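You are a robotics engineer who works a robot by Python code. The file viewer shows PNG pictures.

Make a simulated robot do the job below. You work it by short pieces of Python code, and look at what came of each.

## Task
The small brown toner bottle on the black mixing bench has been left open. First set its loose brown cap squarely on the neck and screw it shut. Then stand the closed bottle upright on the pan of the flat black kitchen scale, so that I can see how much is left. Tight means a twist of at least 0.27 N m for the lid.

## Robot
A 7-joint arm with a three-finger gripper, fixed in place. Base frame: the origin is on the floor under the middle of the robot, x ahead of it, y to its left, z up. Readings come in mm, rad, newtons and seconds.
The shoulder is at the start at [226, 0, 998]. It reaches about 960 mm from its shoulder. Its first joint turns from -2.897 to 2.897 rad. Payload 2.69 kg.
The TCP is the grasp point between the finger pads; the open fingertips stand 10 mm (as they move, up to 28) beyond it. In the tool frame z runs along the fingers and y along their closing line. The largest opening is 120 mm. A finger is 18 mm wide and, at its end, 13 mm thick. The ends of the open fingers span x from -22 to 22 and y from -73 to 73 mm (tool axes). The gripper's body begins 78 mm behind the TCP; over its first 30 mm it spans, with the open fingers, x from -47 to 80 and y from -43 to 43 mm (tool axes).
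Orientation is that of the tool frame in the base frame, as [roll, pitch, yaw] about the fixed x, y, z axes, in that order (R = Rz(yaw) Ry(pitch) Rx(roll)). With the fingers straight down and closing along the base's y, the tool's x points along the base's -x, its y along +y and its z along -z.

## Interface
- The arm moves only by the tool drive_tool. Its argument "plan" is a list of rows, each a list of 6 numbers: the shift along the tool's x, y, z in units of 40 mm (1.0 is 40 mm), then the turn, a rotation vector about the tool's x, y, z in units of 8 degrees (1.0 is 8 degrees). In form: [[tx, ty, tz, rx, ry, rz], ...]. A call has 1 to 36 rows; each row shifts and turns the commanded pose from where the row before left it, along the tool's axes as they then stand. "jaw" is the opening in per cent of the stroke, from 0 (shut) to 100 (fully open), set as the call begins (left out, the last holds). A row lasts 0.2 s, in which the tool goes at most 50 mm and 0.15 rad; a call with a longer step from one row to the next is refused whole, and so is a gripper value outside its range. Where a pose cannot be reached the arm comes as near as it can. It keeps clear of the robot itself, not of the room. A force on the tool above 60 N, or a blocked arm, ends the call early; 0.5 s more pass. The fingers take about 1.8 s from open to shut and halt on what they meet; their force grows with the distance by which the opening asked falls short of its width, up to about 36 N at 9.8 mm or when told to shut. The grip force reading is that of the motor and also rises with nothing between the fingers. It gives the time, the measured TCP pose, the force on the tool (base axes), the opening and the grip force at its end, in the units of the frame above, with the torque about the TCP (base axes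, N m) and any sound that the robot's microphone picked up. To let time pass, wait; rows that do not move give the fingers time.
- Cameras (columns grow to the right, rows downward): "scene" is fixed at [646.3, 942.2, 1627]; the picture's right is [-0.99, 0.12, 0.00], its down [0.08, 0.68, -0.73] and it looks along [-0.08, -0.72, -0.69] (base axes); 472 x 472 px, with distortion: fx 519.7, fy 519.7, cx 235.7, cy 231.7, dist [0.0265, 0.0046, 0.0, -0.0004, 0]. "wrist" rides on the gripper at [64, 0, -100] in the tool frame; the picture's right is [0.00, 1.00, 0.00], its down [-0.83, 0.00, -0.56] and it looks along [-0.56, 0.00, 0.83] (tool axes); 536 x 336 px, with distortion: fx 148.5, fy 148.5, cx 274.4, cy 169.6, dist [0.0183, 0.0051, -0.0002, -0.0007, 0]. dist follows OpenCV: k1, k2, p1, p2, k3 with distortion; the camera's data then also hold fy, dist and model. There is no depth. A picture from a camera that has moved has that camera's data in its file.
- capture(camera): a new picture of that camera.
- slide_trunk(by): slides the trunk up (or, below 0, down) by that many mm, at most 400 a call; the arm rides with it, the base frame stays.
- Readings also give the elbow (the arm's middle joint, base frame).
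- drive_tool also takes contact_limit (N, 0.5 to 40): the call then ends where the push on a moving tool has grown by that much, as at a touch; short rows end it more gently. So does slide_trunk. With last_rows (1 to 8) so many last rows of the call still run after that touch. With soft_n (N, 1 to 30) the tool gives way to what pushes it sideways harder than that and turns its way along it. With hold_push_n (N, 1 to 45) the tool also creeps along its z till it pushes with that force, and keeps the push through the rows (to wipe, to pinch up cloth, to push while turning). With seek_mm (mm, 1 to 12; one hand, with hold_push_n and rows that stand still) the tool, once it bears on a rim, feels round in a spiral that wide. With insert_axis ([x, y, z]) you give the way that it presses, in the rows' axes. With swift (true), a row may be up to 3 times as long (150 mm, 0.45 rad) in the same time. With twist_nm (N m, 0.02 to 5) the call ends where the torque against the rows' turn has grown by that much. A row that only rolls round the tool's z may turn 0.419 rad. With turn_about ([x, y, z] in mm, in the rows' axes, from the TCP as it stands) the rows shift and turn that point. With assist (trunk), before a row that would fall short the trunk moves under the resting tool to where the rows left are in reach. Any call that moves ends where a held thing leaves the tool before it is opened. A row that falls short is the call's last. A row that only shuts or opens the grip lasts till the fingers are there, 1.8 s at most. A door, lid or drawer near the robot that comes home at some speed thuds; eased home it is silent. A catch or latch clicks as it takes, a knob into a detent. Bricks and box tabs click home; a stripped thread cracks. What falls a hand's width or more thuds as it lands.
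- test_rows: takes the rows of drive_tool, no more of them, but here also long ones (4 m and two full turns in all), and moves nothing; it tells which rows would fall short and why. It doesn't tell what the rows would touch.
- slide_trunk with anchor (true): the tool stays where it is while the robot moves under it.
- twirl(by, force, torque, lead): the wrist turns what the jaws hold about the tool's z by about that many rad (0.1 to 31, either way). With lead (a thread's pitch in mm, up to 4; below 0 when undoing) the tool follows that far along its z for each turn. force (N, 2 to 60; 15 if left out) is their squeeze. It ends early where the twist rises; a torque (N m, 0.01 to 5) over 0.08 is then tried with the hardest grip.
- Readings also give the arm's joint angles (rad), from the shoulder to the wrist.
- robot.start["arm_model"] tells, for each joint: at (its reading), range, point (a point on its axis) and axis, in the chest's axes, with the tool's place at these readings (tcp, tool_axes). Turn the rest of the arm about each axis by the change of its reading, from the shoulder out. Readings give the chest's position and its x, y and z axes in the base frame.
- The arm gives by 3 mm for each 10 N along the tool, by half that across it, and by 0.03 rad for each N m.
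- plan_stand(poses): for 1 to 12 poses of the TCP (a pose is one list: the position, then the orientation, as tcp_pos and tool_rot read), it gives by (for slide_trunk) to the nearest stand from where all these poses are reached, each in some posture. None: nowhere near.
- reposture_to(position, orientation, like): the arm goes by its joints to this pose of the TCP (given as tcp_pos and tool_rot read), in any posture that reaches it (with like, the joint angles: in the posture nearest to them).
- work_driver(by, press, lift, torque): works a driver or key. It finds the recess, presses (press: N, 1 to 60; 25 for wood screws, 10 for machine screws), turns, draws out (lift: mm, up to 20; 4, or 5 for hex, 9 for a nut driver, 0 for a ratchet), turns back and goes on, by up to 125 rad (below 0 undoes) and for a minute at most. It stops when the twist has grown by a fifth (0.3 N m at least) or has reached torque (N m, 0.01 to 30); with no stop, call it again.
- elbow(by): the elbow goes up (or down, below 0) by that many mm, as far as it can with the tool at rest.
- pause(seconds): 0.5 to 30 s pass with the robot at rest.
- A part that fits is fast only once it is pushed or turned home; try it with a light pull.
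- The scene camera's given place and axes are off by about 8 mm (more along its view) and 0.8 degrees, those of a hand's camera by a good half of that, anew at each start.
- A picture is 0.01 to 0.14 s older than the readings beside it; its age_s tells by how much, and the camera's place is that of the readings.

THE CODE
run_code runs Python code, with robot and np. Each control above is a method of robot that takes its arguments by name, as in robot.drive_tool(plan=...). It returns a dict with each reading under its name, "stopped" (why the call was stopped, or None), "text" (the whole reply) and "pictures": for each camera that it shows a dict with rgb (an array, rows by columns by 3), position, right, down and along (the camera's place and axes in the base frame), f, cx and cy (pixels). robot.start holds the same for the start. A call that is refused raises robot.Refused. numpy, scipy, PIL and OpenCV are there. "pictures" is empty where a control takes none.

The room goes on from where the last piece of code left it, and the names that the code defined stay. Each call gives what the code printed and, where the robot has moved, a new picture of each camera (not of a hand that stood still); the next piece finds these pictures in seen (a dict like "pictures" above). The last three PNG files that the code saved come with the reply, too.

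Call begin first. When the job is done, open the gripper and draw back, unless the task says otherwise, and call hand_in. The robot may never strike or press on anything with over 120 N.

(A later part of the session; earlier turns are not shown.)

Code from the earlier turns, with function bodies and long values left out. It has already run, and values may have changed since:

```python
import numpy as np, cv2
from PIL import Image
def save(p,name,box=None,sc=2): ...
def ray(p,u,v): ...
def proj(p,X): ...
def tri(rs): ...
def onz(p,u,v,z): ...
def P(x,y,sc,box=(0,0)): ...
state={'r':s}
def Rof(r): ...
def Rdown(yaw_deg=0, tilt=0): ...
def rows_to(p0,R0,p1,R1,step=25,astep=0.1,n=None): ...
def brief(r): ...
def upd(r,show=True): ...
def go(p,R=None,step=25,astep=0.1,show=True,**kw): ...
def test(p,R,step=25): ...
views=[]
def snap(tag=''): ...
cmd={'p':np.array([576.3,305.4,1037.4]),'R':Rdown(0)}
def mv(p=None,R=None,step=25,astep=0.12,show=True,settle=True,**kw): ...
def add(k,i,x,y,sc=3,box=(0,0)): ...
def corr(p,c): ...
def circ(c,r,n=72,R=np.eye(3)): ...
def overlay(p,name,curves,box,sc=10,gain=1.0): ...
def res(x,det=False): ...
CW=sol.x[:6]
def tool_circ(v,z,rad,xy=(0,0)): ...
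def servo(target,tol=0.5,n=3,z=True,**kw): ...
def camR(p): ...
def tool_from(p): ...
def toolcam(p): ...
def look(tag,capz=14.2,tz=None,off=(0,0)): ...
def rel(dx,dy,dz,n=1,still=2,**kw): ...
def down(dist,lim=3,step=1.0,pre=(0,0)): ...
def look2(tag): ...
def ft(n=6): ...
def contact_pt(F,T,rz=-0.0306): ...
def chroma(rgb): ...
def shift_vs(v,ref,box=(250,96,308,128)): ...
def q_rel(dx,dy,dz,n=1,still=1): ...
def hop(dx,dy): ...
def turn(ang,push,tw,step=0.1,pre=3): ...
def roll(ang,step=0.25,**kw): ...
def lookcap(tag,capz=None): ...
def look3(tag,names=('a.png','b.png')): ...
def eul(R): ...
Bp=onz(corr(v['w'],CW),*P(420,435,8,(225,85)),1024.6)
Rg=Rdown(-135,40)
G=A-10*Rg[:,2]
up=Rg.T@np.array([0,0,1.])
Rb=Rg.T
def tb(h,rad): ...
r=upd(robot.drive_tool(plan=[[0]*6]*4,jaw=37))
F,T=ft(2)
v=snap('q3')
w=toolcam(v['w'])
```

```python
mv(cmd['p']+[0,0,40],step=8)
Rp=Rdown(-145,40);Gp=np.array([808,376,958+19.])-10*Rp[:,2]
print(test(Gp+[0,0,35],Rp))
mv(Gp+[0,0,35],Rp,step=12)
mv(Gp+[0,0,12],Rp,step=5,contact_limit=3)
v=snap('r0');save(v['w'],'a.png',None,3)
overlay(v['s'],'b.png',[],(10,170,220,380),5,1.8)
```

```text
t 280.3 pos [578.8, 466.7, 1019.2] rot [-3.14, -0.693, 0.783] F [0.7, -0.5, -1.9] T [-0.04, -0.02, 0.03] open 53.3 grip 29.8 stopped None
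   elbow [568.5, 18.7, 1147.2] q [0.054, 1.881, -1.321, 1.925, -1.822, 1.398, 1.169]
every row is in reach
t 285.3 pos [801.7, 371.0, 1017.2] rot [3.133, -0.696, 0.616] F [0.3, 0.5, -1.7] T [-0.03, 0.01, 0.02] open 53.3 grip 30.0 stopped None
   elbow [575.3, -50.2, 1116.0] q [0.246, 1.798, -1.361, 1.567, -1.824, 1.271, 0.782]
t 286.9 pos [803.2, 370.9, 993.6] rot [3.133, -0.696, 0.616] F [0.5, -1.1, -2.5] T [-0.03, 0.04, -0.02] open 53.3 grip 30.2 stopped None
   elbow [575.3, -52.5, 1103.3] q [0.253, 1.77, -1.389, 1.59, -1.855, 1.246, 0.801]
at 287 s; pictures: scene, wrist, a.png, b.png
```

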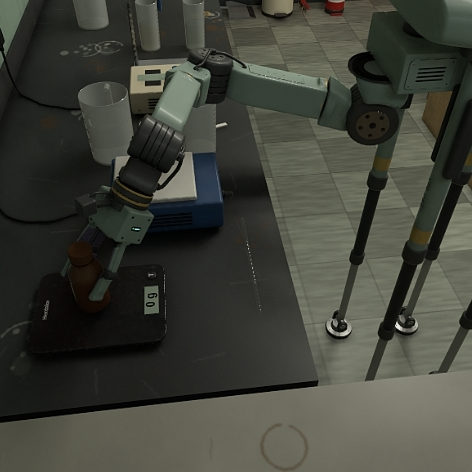

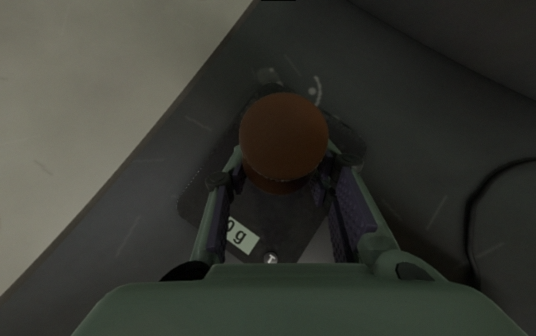

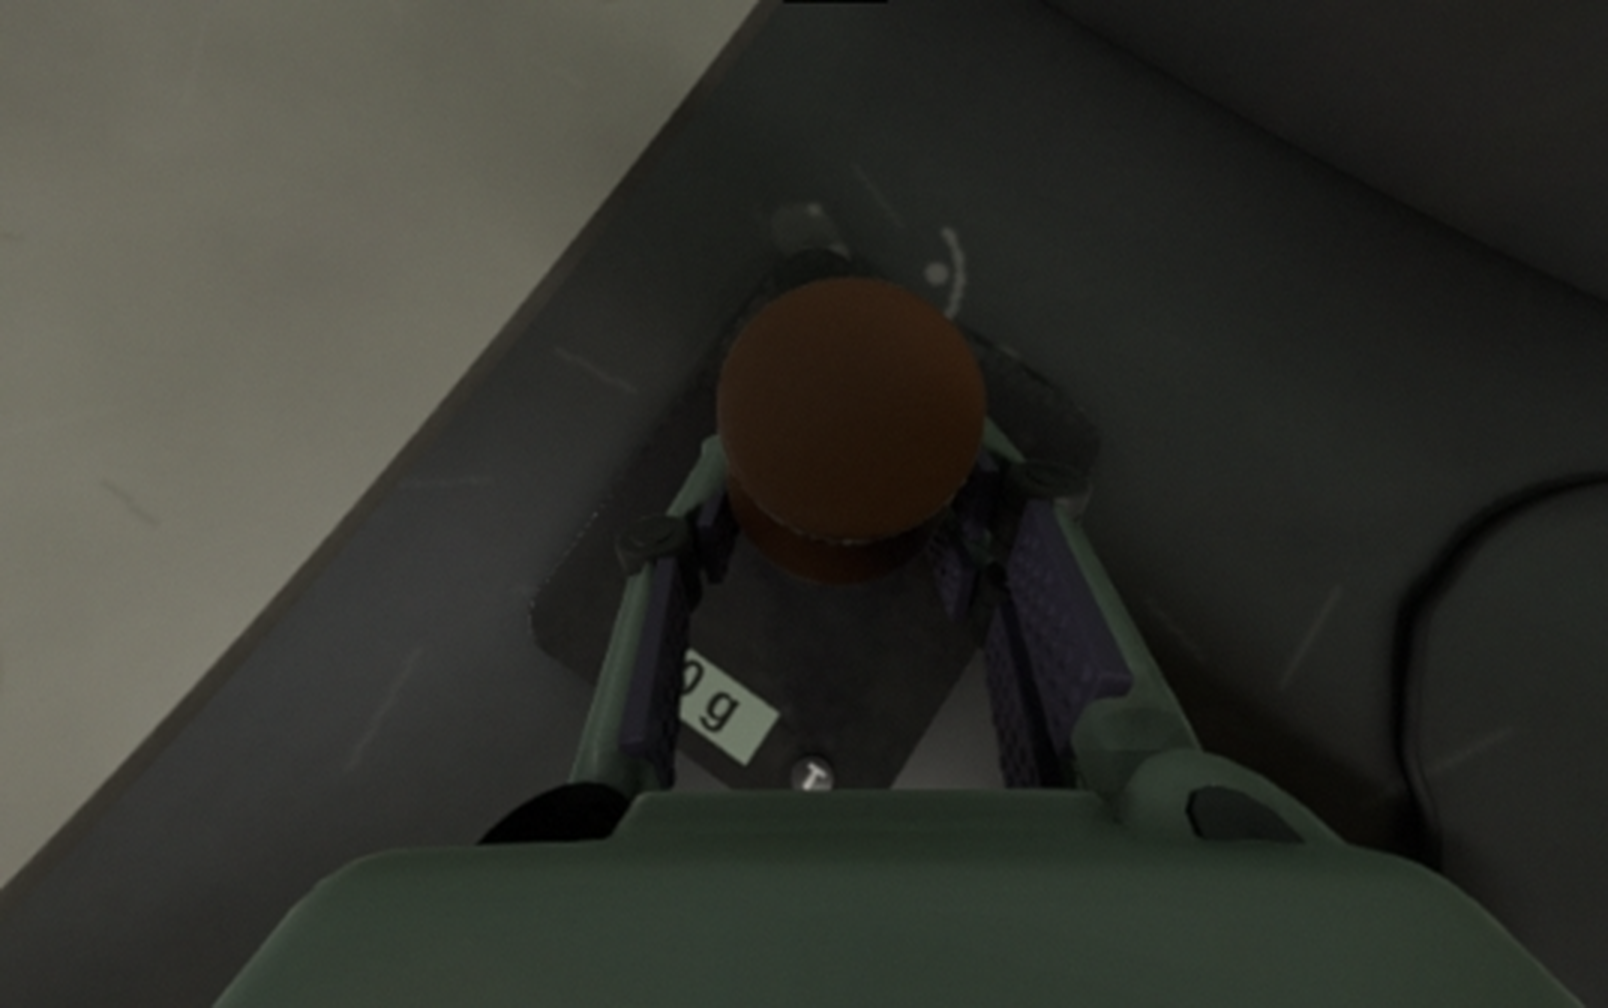

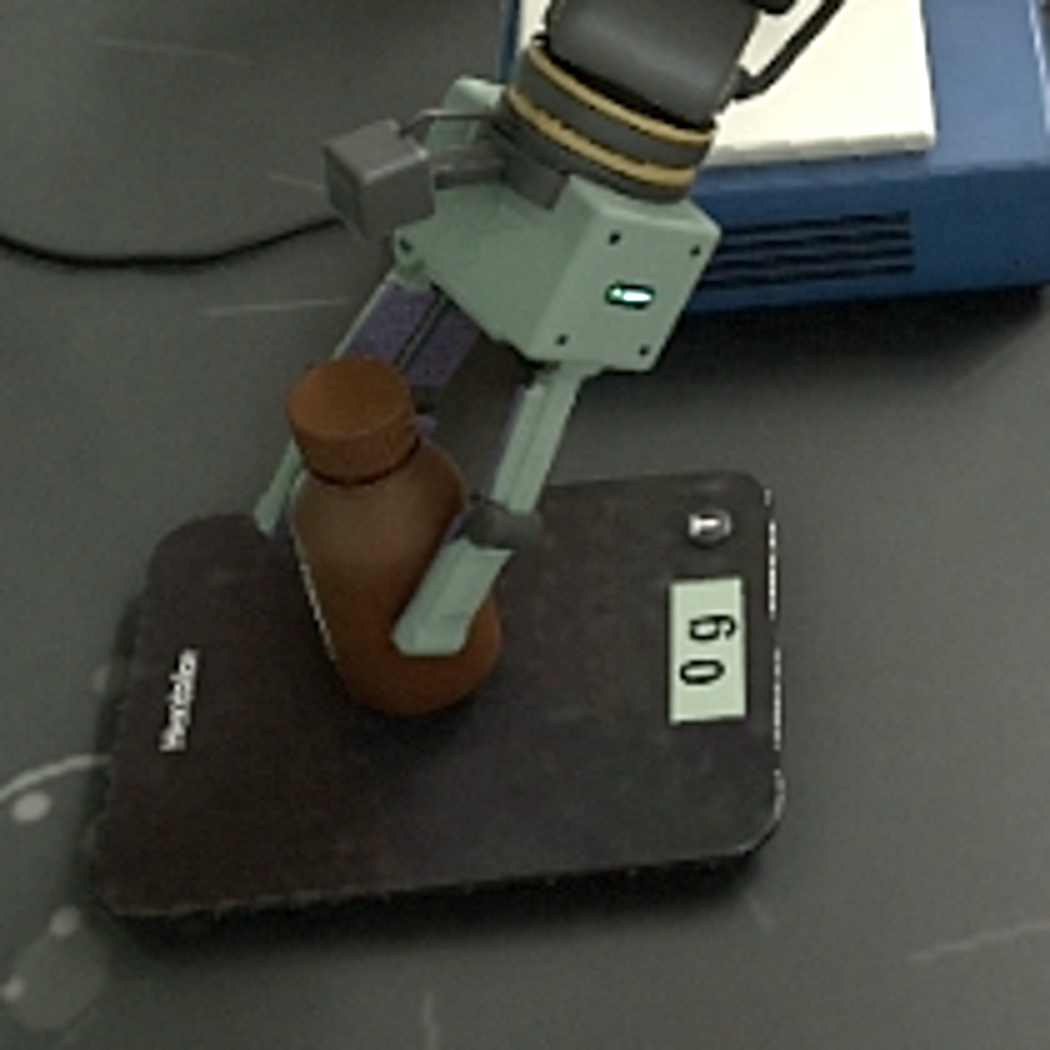

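```python
r=upd(robot.elbow(by=70));print(r['elbow'],r['joint angles'])
r=mv(cmd['p']+[0,0,-7],step=3.5,settle=False,contact_limit=2.5)
print(r['elbow'])
v=snap('r1');overlay(v['s'],'b.png',[],(10,20,300,380),3,1.8)
```

```text
t 288.0 pos [802.7, 371.3, 993.6] rot [3.135, -0.696, 0.614] F [0.3, -0.8, -2.6] T [0.01, 0.04, 0.0] open 53.3 grip 30.0 stopped None
[553.2, -55.2, 1175.3] [0.271, 1.993, -1.604, 1.592, -1.656, 1.026, 0.85]
t 289.1 pos [803.1, 370.6, 986.1] rot [3.135, -0.696, 0.616] F [0.1, 0.9, -1.8] T [0.0, 0.03, -0.01] open 53.3 grip 29.9 stopped None
   elbow [558.8, -58.1, 1157.3] q [0.276, 1.939, -1.564, 1.6, -1.709, 1.066, 0.848]
[558.8, -58.1, 1157.3]
at 289 s; pictures: scene, wrist, b.png
```

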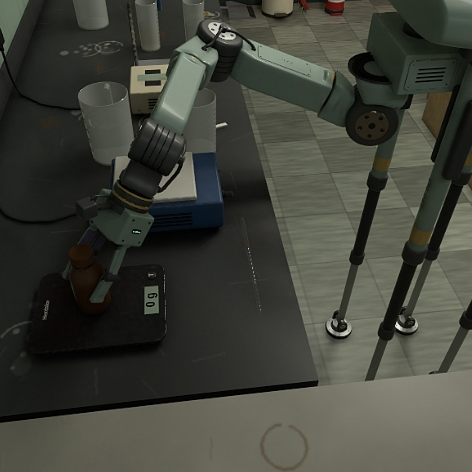

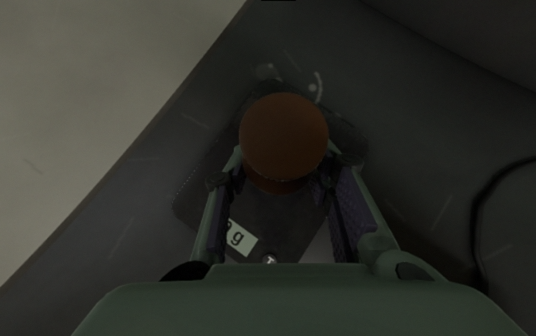

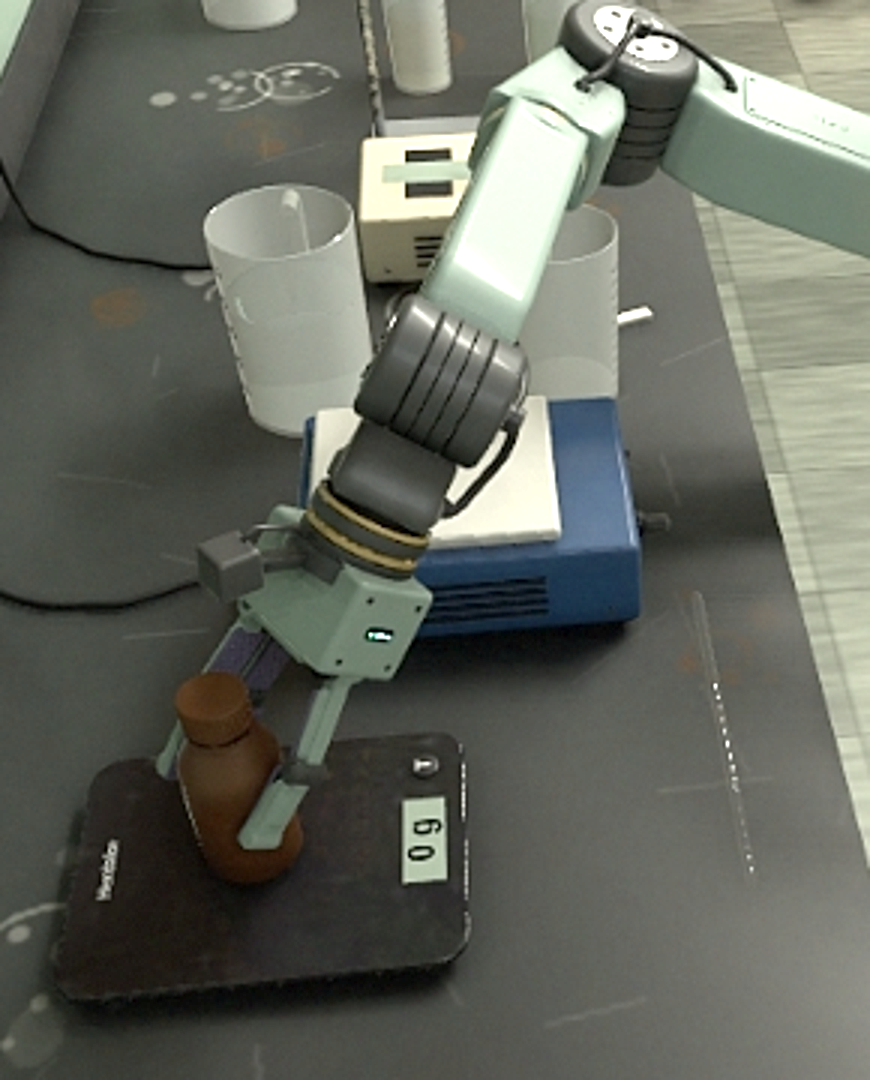

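```python
r=mv(cmd['p']+[0,0,-8],step=1.0,settle=False,contact_limit=2.5)
F,T=ft(2);print(F.round(2),T.round(3),state['r']['elbow'])
v=snap('r2');overlay(v['s'],'b.png',[],(10,170,220,380),5,1.8)
```

```text
t 290.9 pos [803.5, 370.3, 982.9] rot [3.132, -0.694, 0.612] F [0.9, 1.0, -2.3] T [-0.02, 0.0, -0.01] open 53.3 grip 29.3 stopped stopped in row 7: the force on the tool changed by as much as was asked; the commanded pose now lies on the row's line, as far along as the tool got
   elbow [565.0, -58.1, 1140.8] q [0.272, 1.883, -1.522, 1.6, -1.759, 1.11, 0.841]
[ 0.24  0.1  -2.36] [-0.015  0.015  0.005] [565.0, -58.1, 1140.8]
at 292 s; pictures: scene, wrist, b.png
```

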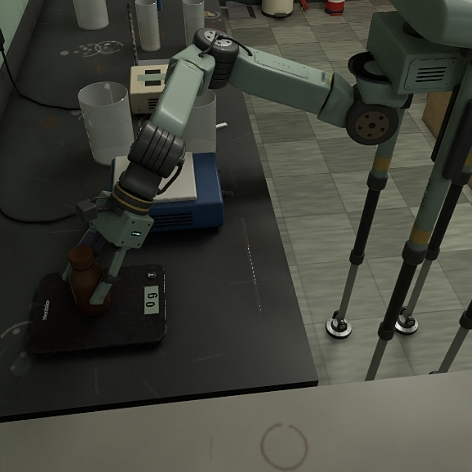

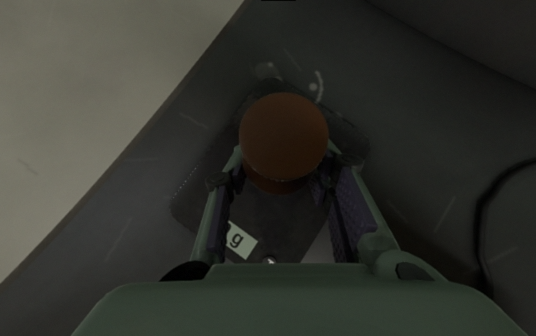

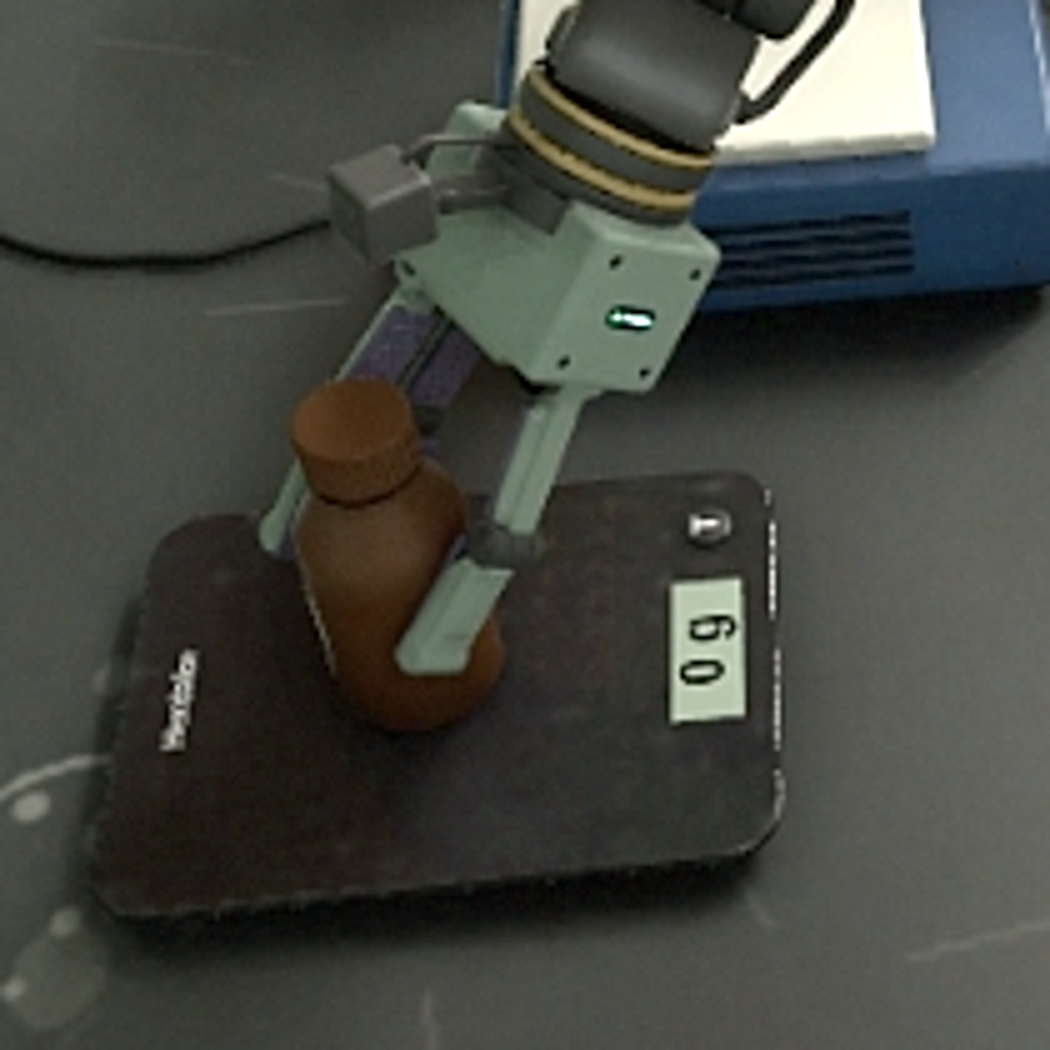

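```python
for i in range(6):
    d=cmd['R'].T@np.array([0,0,-0.6]);r=q_rel(*d,still=3);brief(r);print(r['mean force'],r['elbow'])
    if r['mean force'][2]>-0.6:break
cmd['p']=np.array(r['tcp_pos'])
assert r['mean force'][2]>-0.6
r=upd(robot.drive_tool(plan=[[0]*6]*4,jaw=52))
r=upd(robot.drive_tool(plan=[[0]*6]*4,jaw=80))
v=snap('r3');overlay(v['s'],'b.png',[],(10,170,220,380),5,1.8);print(r['elbow'])
```

```text
t 292.8 pos [802.2, 369.9, 982.2] rot [3.135, -0.698, 0.61] F [0.2, 1.1, 1.9] T [0.07, 0.06, -0.02] open 53.3 grip 30.2 stopped None
[0.45, 0.79, 0.47] [562.8, -60.0, 1138.2]
t 294.4 pos [802.1, 369.8, 982.2] rot [3.137, -0.697, 0.612] F [-0.4, -0.2, 0.2] T [-0.04, 0.0, -0.01] open 63.0 grip 0.0 stopped None
t 296.0 pos [802.1, 369.8, 982.2] rot [3.137, -0.697, 0.612] F [0.6, -0.1, -0.6] T [0.01, -0.02, -0.01] open 95.7 grip 0.1 stopped None
[567.6, -59.3, 1140.0]
at 296 s; pictures: scene, wrist, b.png
```

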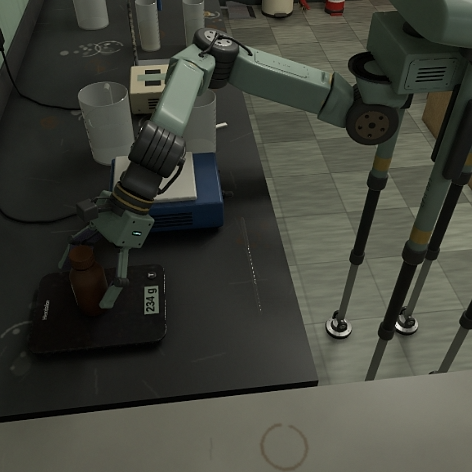

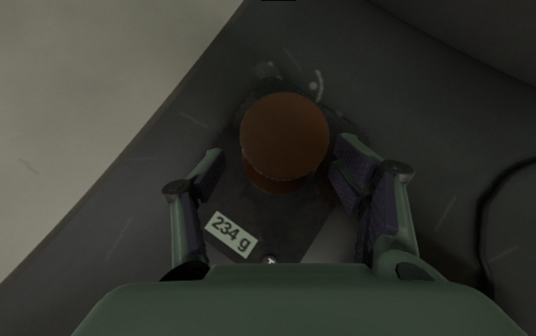

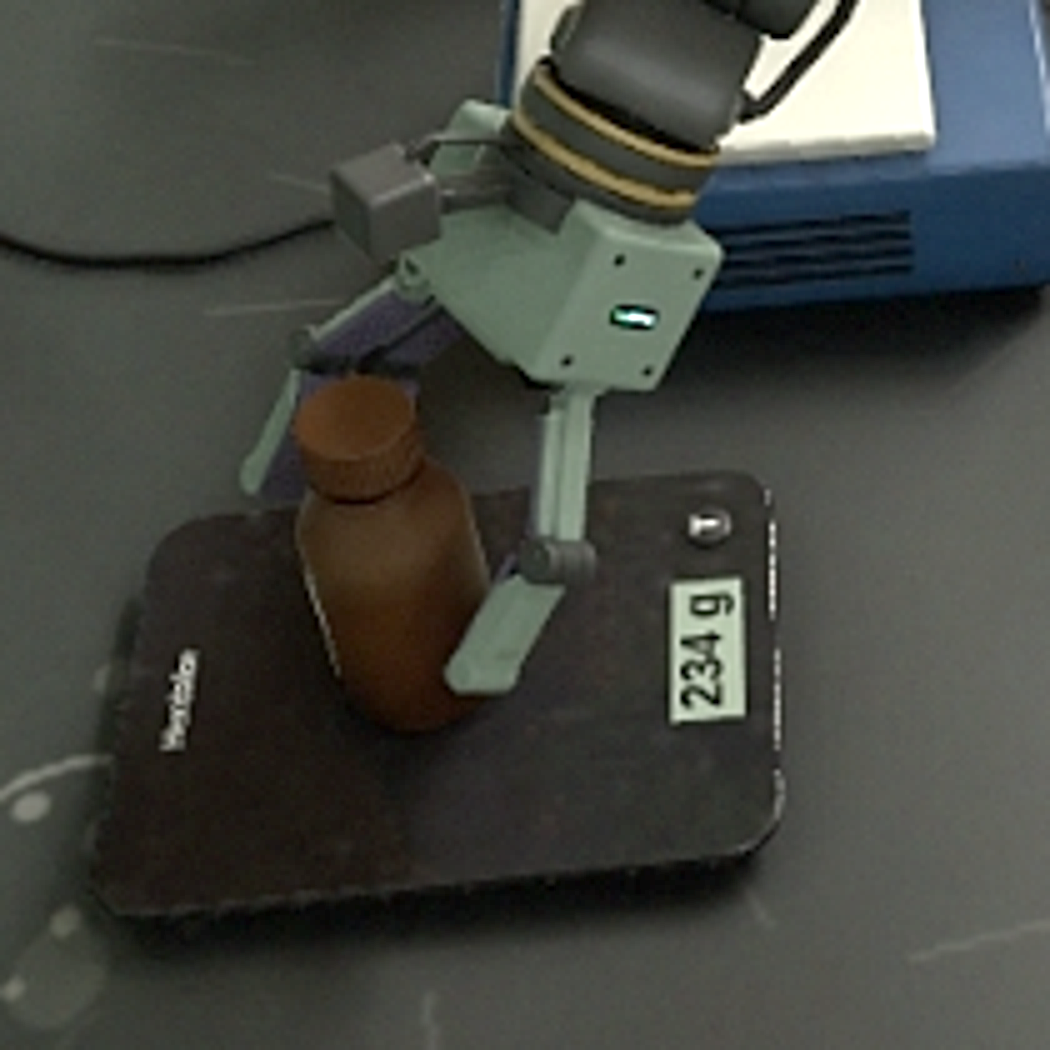

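```python
r=upd(robot.elbow(by=45));print(r['elbow'])
cmd['R']=Rp.copy()
mv(cmd['p']-70*Rp[:,2],step=14,settle=False)
mv(cmd['p']-60*Rp[:,2]+[0,15,20],step=20,settle=False)
mv([620,380,1150],step=25,jaw=100)
r=upd(robot.pause(seconds=2))
v=snap('end');overlay(v['s'],'b.png',[],(10,170,220,380),5,1.8);save(v['w'],'a.png',None,3)
a=views[0]['s']['rgb'];b=v['s']['rgb']
Image.fromarray(np.hstack([a,b])).resize((1888,944),Image.LANCZOS).save('c.png')
```

```text
t 296.8 pos [802.0, 369.9, 982.1] rot [3.134, -0.697, 0.612] F [-0.7, -1.0, 0.2] T [0.01, 0.04, 0.0] open 95.7 grip 0.0 stopped None
[547.4, -52.2, 1181.2]
t 298.4 pos [764.6, 343.7, 1033.9] rot [3.137, -0.696, 0.613] F [0.6, -0.3, -0.1] T [-0.01, -0.02, 0.01] open 95.7 grip 0.1 stopped None
   elbow [555.8, -83.8, 1151.2] q [0.36, 1.892, -1.361, 1.723, -1.735, 1.244, 0.862]
t 299.5 pos [733.0, 338.1, 1098.4] rot [3.135, -0.697, 0.613] F [0.4, -0.8, -0.5] T [0.02, 0.0, 0.01] open 95.7 grip 0.0 stopped None
   elbow [548.9, -86.7, 1168.9] q [0.363, 1.937, -1.208, 1.721, -1.667, 1.389, 0.85]
t 301.3 pos [622.6, 380.4, 1148.8] rot [3.135, -0.697, 0.612] F [-0.1, 0.4, -0.4] T [0.04, 0.03, -0.01] open 119.5 grip 0.0 stopped None
   elbow [549.5, -32.5, 1188.3] q [0.197, 1.983, -1.056, 1.805, -1.663, 1.628, 1.07]
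t 303.3 pos [622.3, 380.5, 1149.1] rot [3.135, -0.697, 0.613] F [0.1, -0.3, 0.1] T [0.0, 0.0, -0.02] open 119.5 grip 0.0 stopped None
at 303 s; pictures: scene, wrist, b.png, a.png, c.png
```

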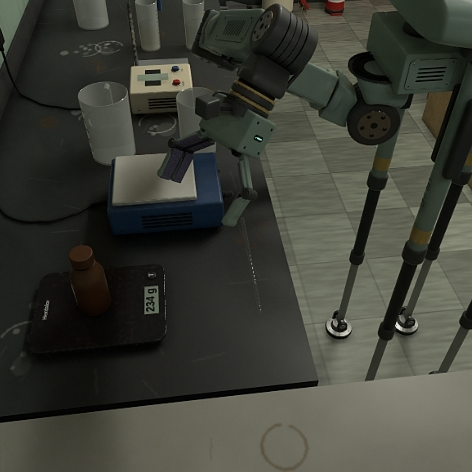

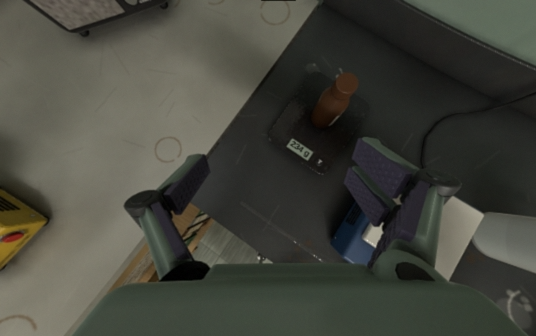

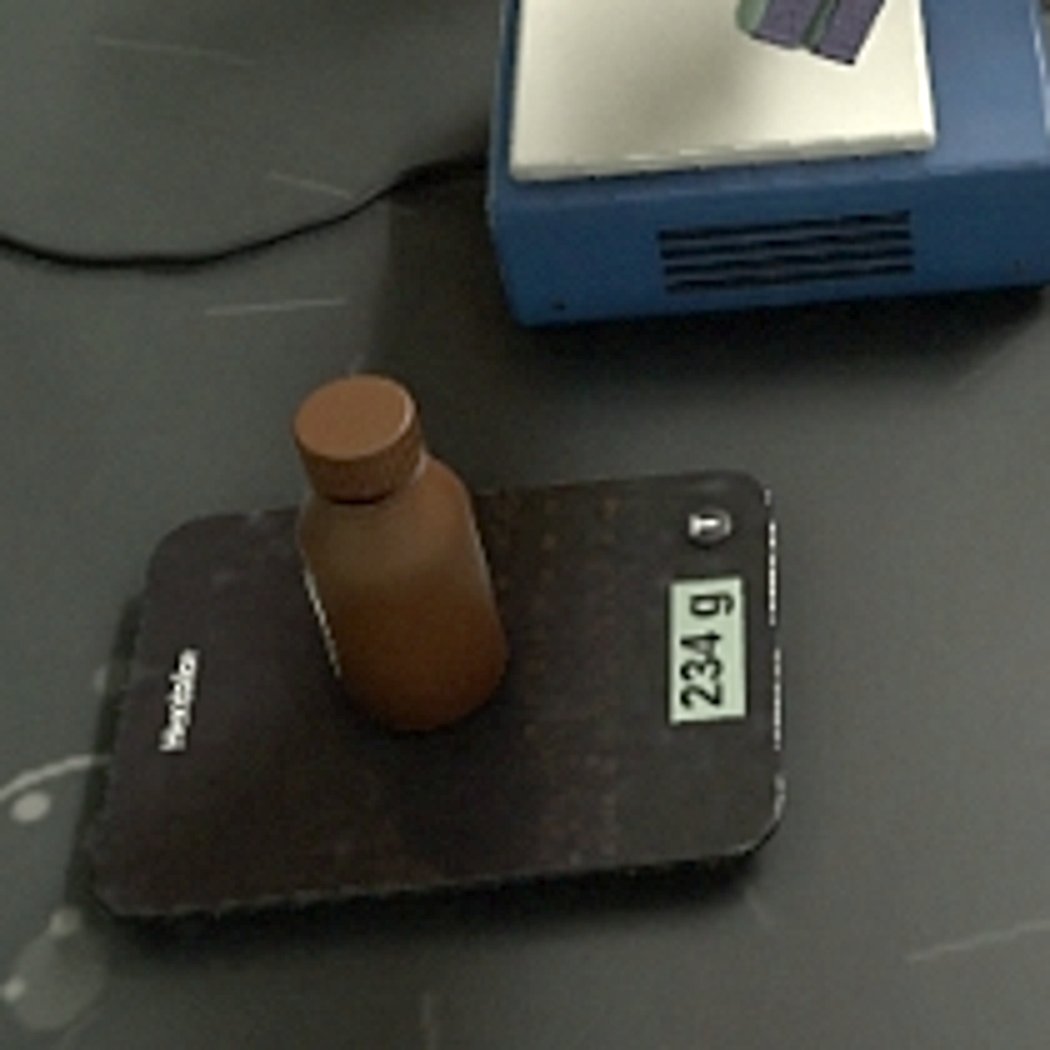

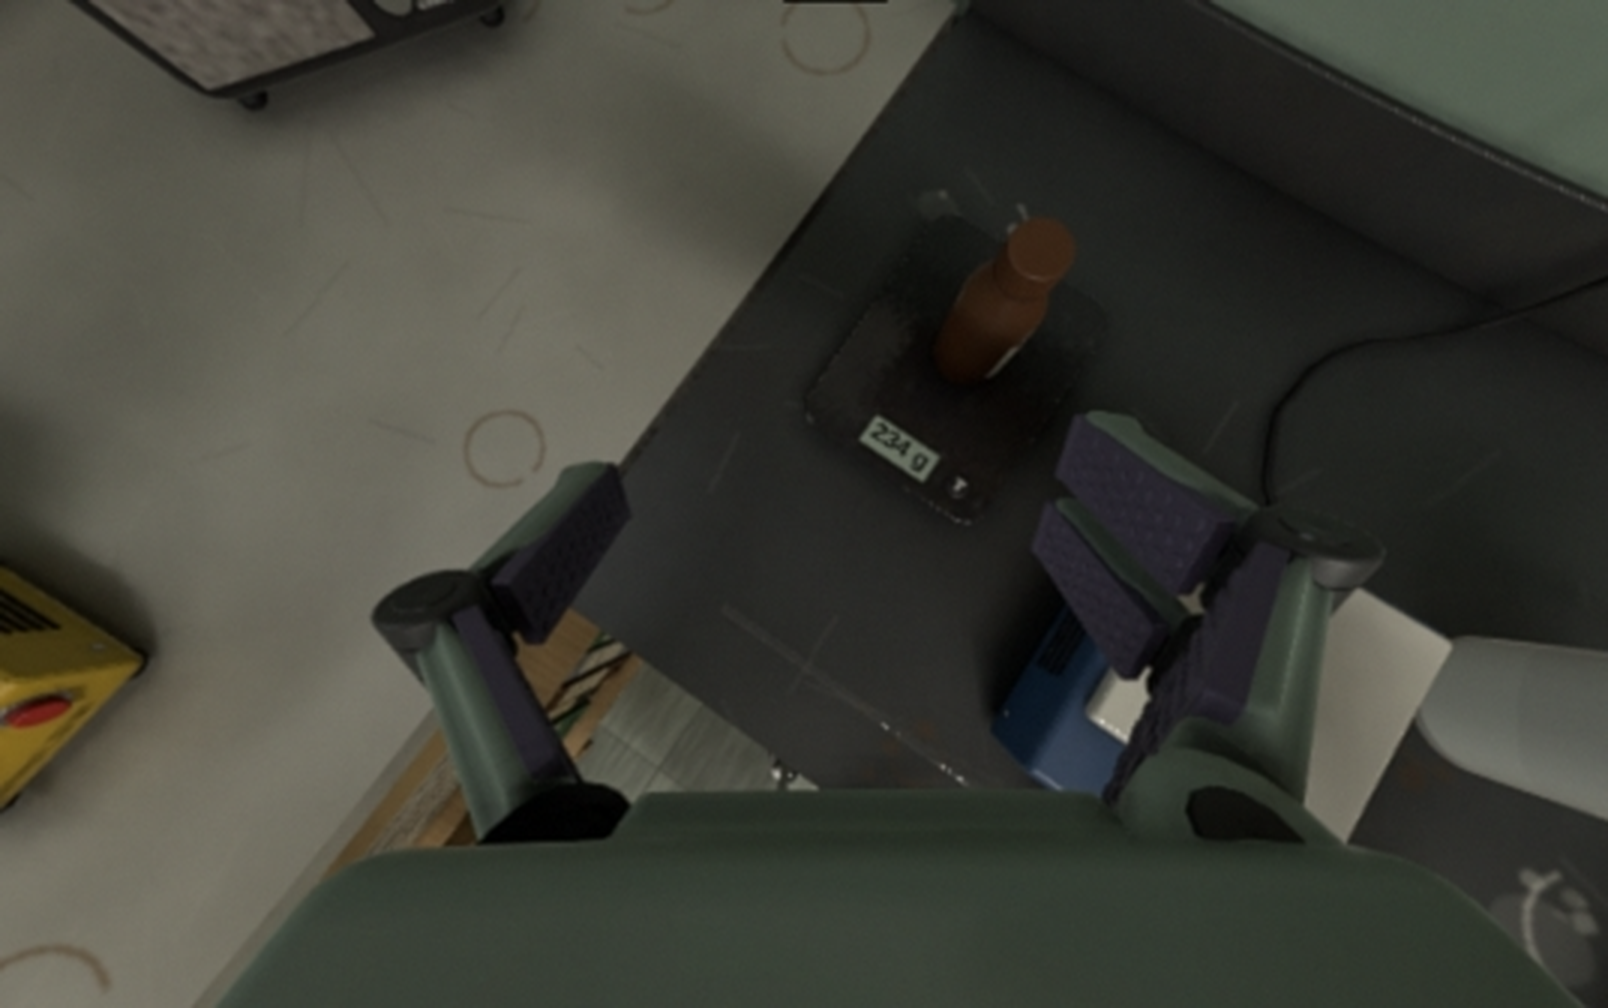

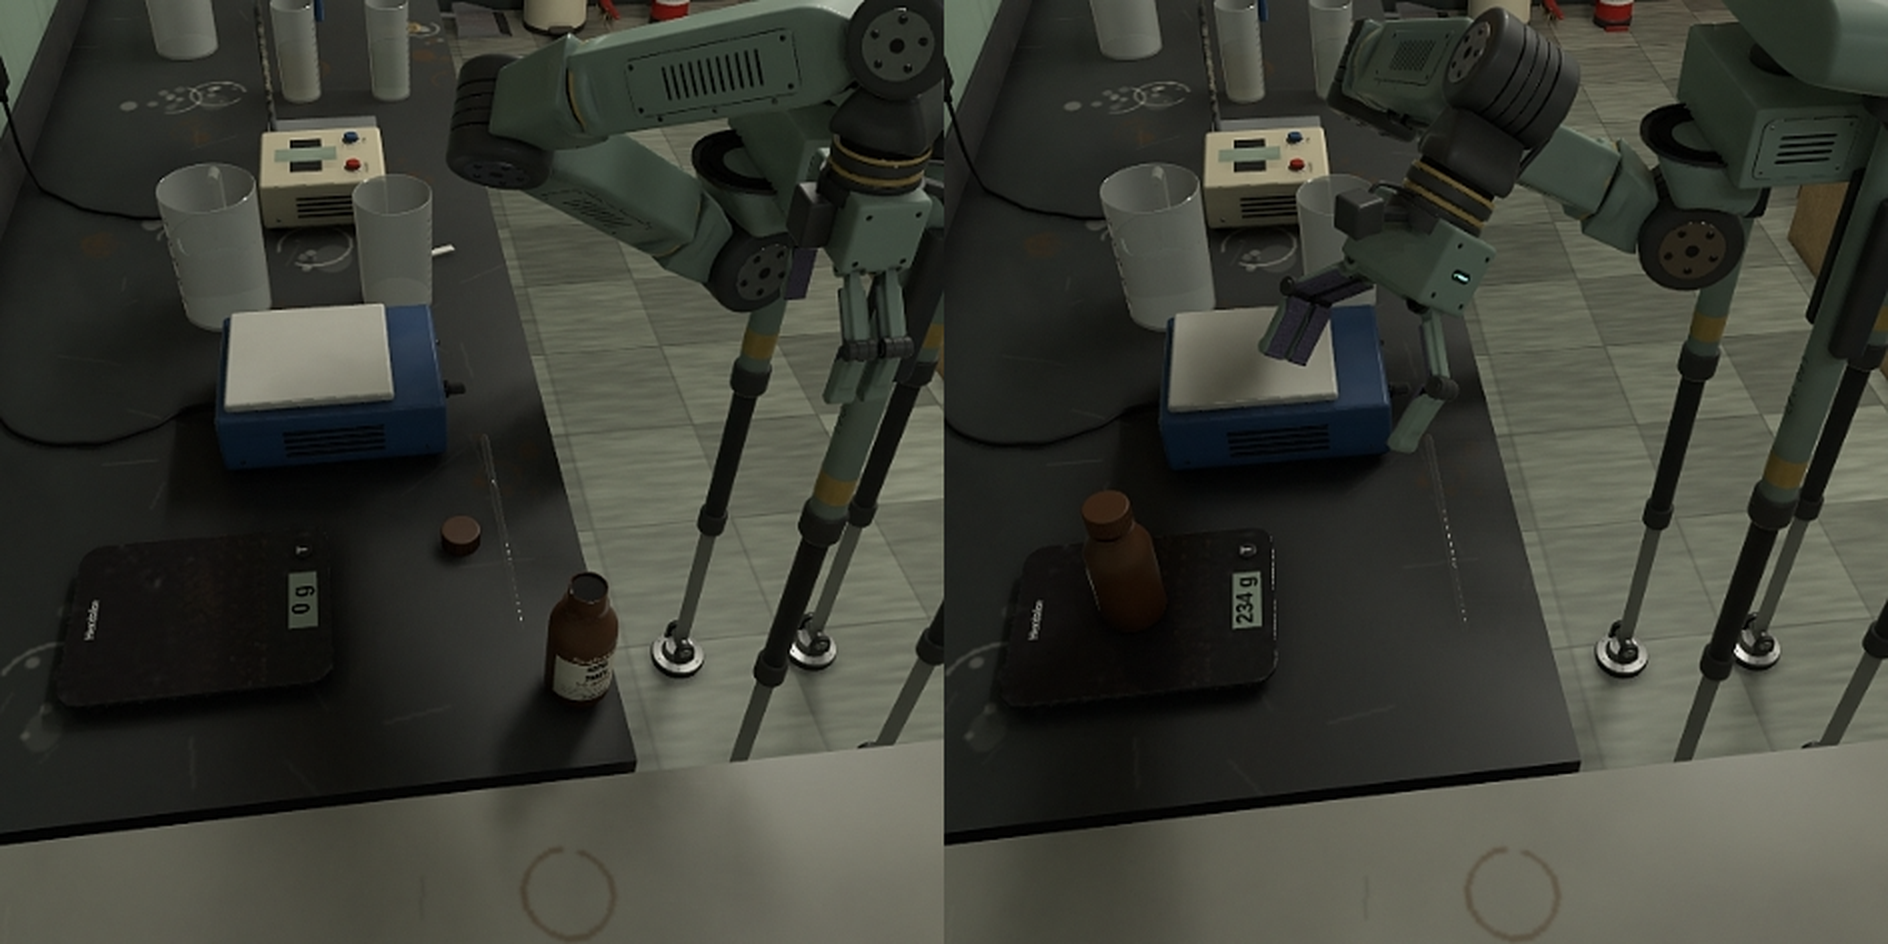

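Request:
hand_in()

```text
Handed in.
```

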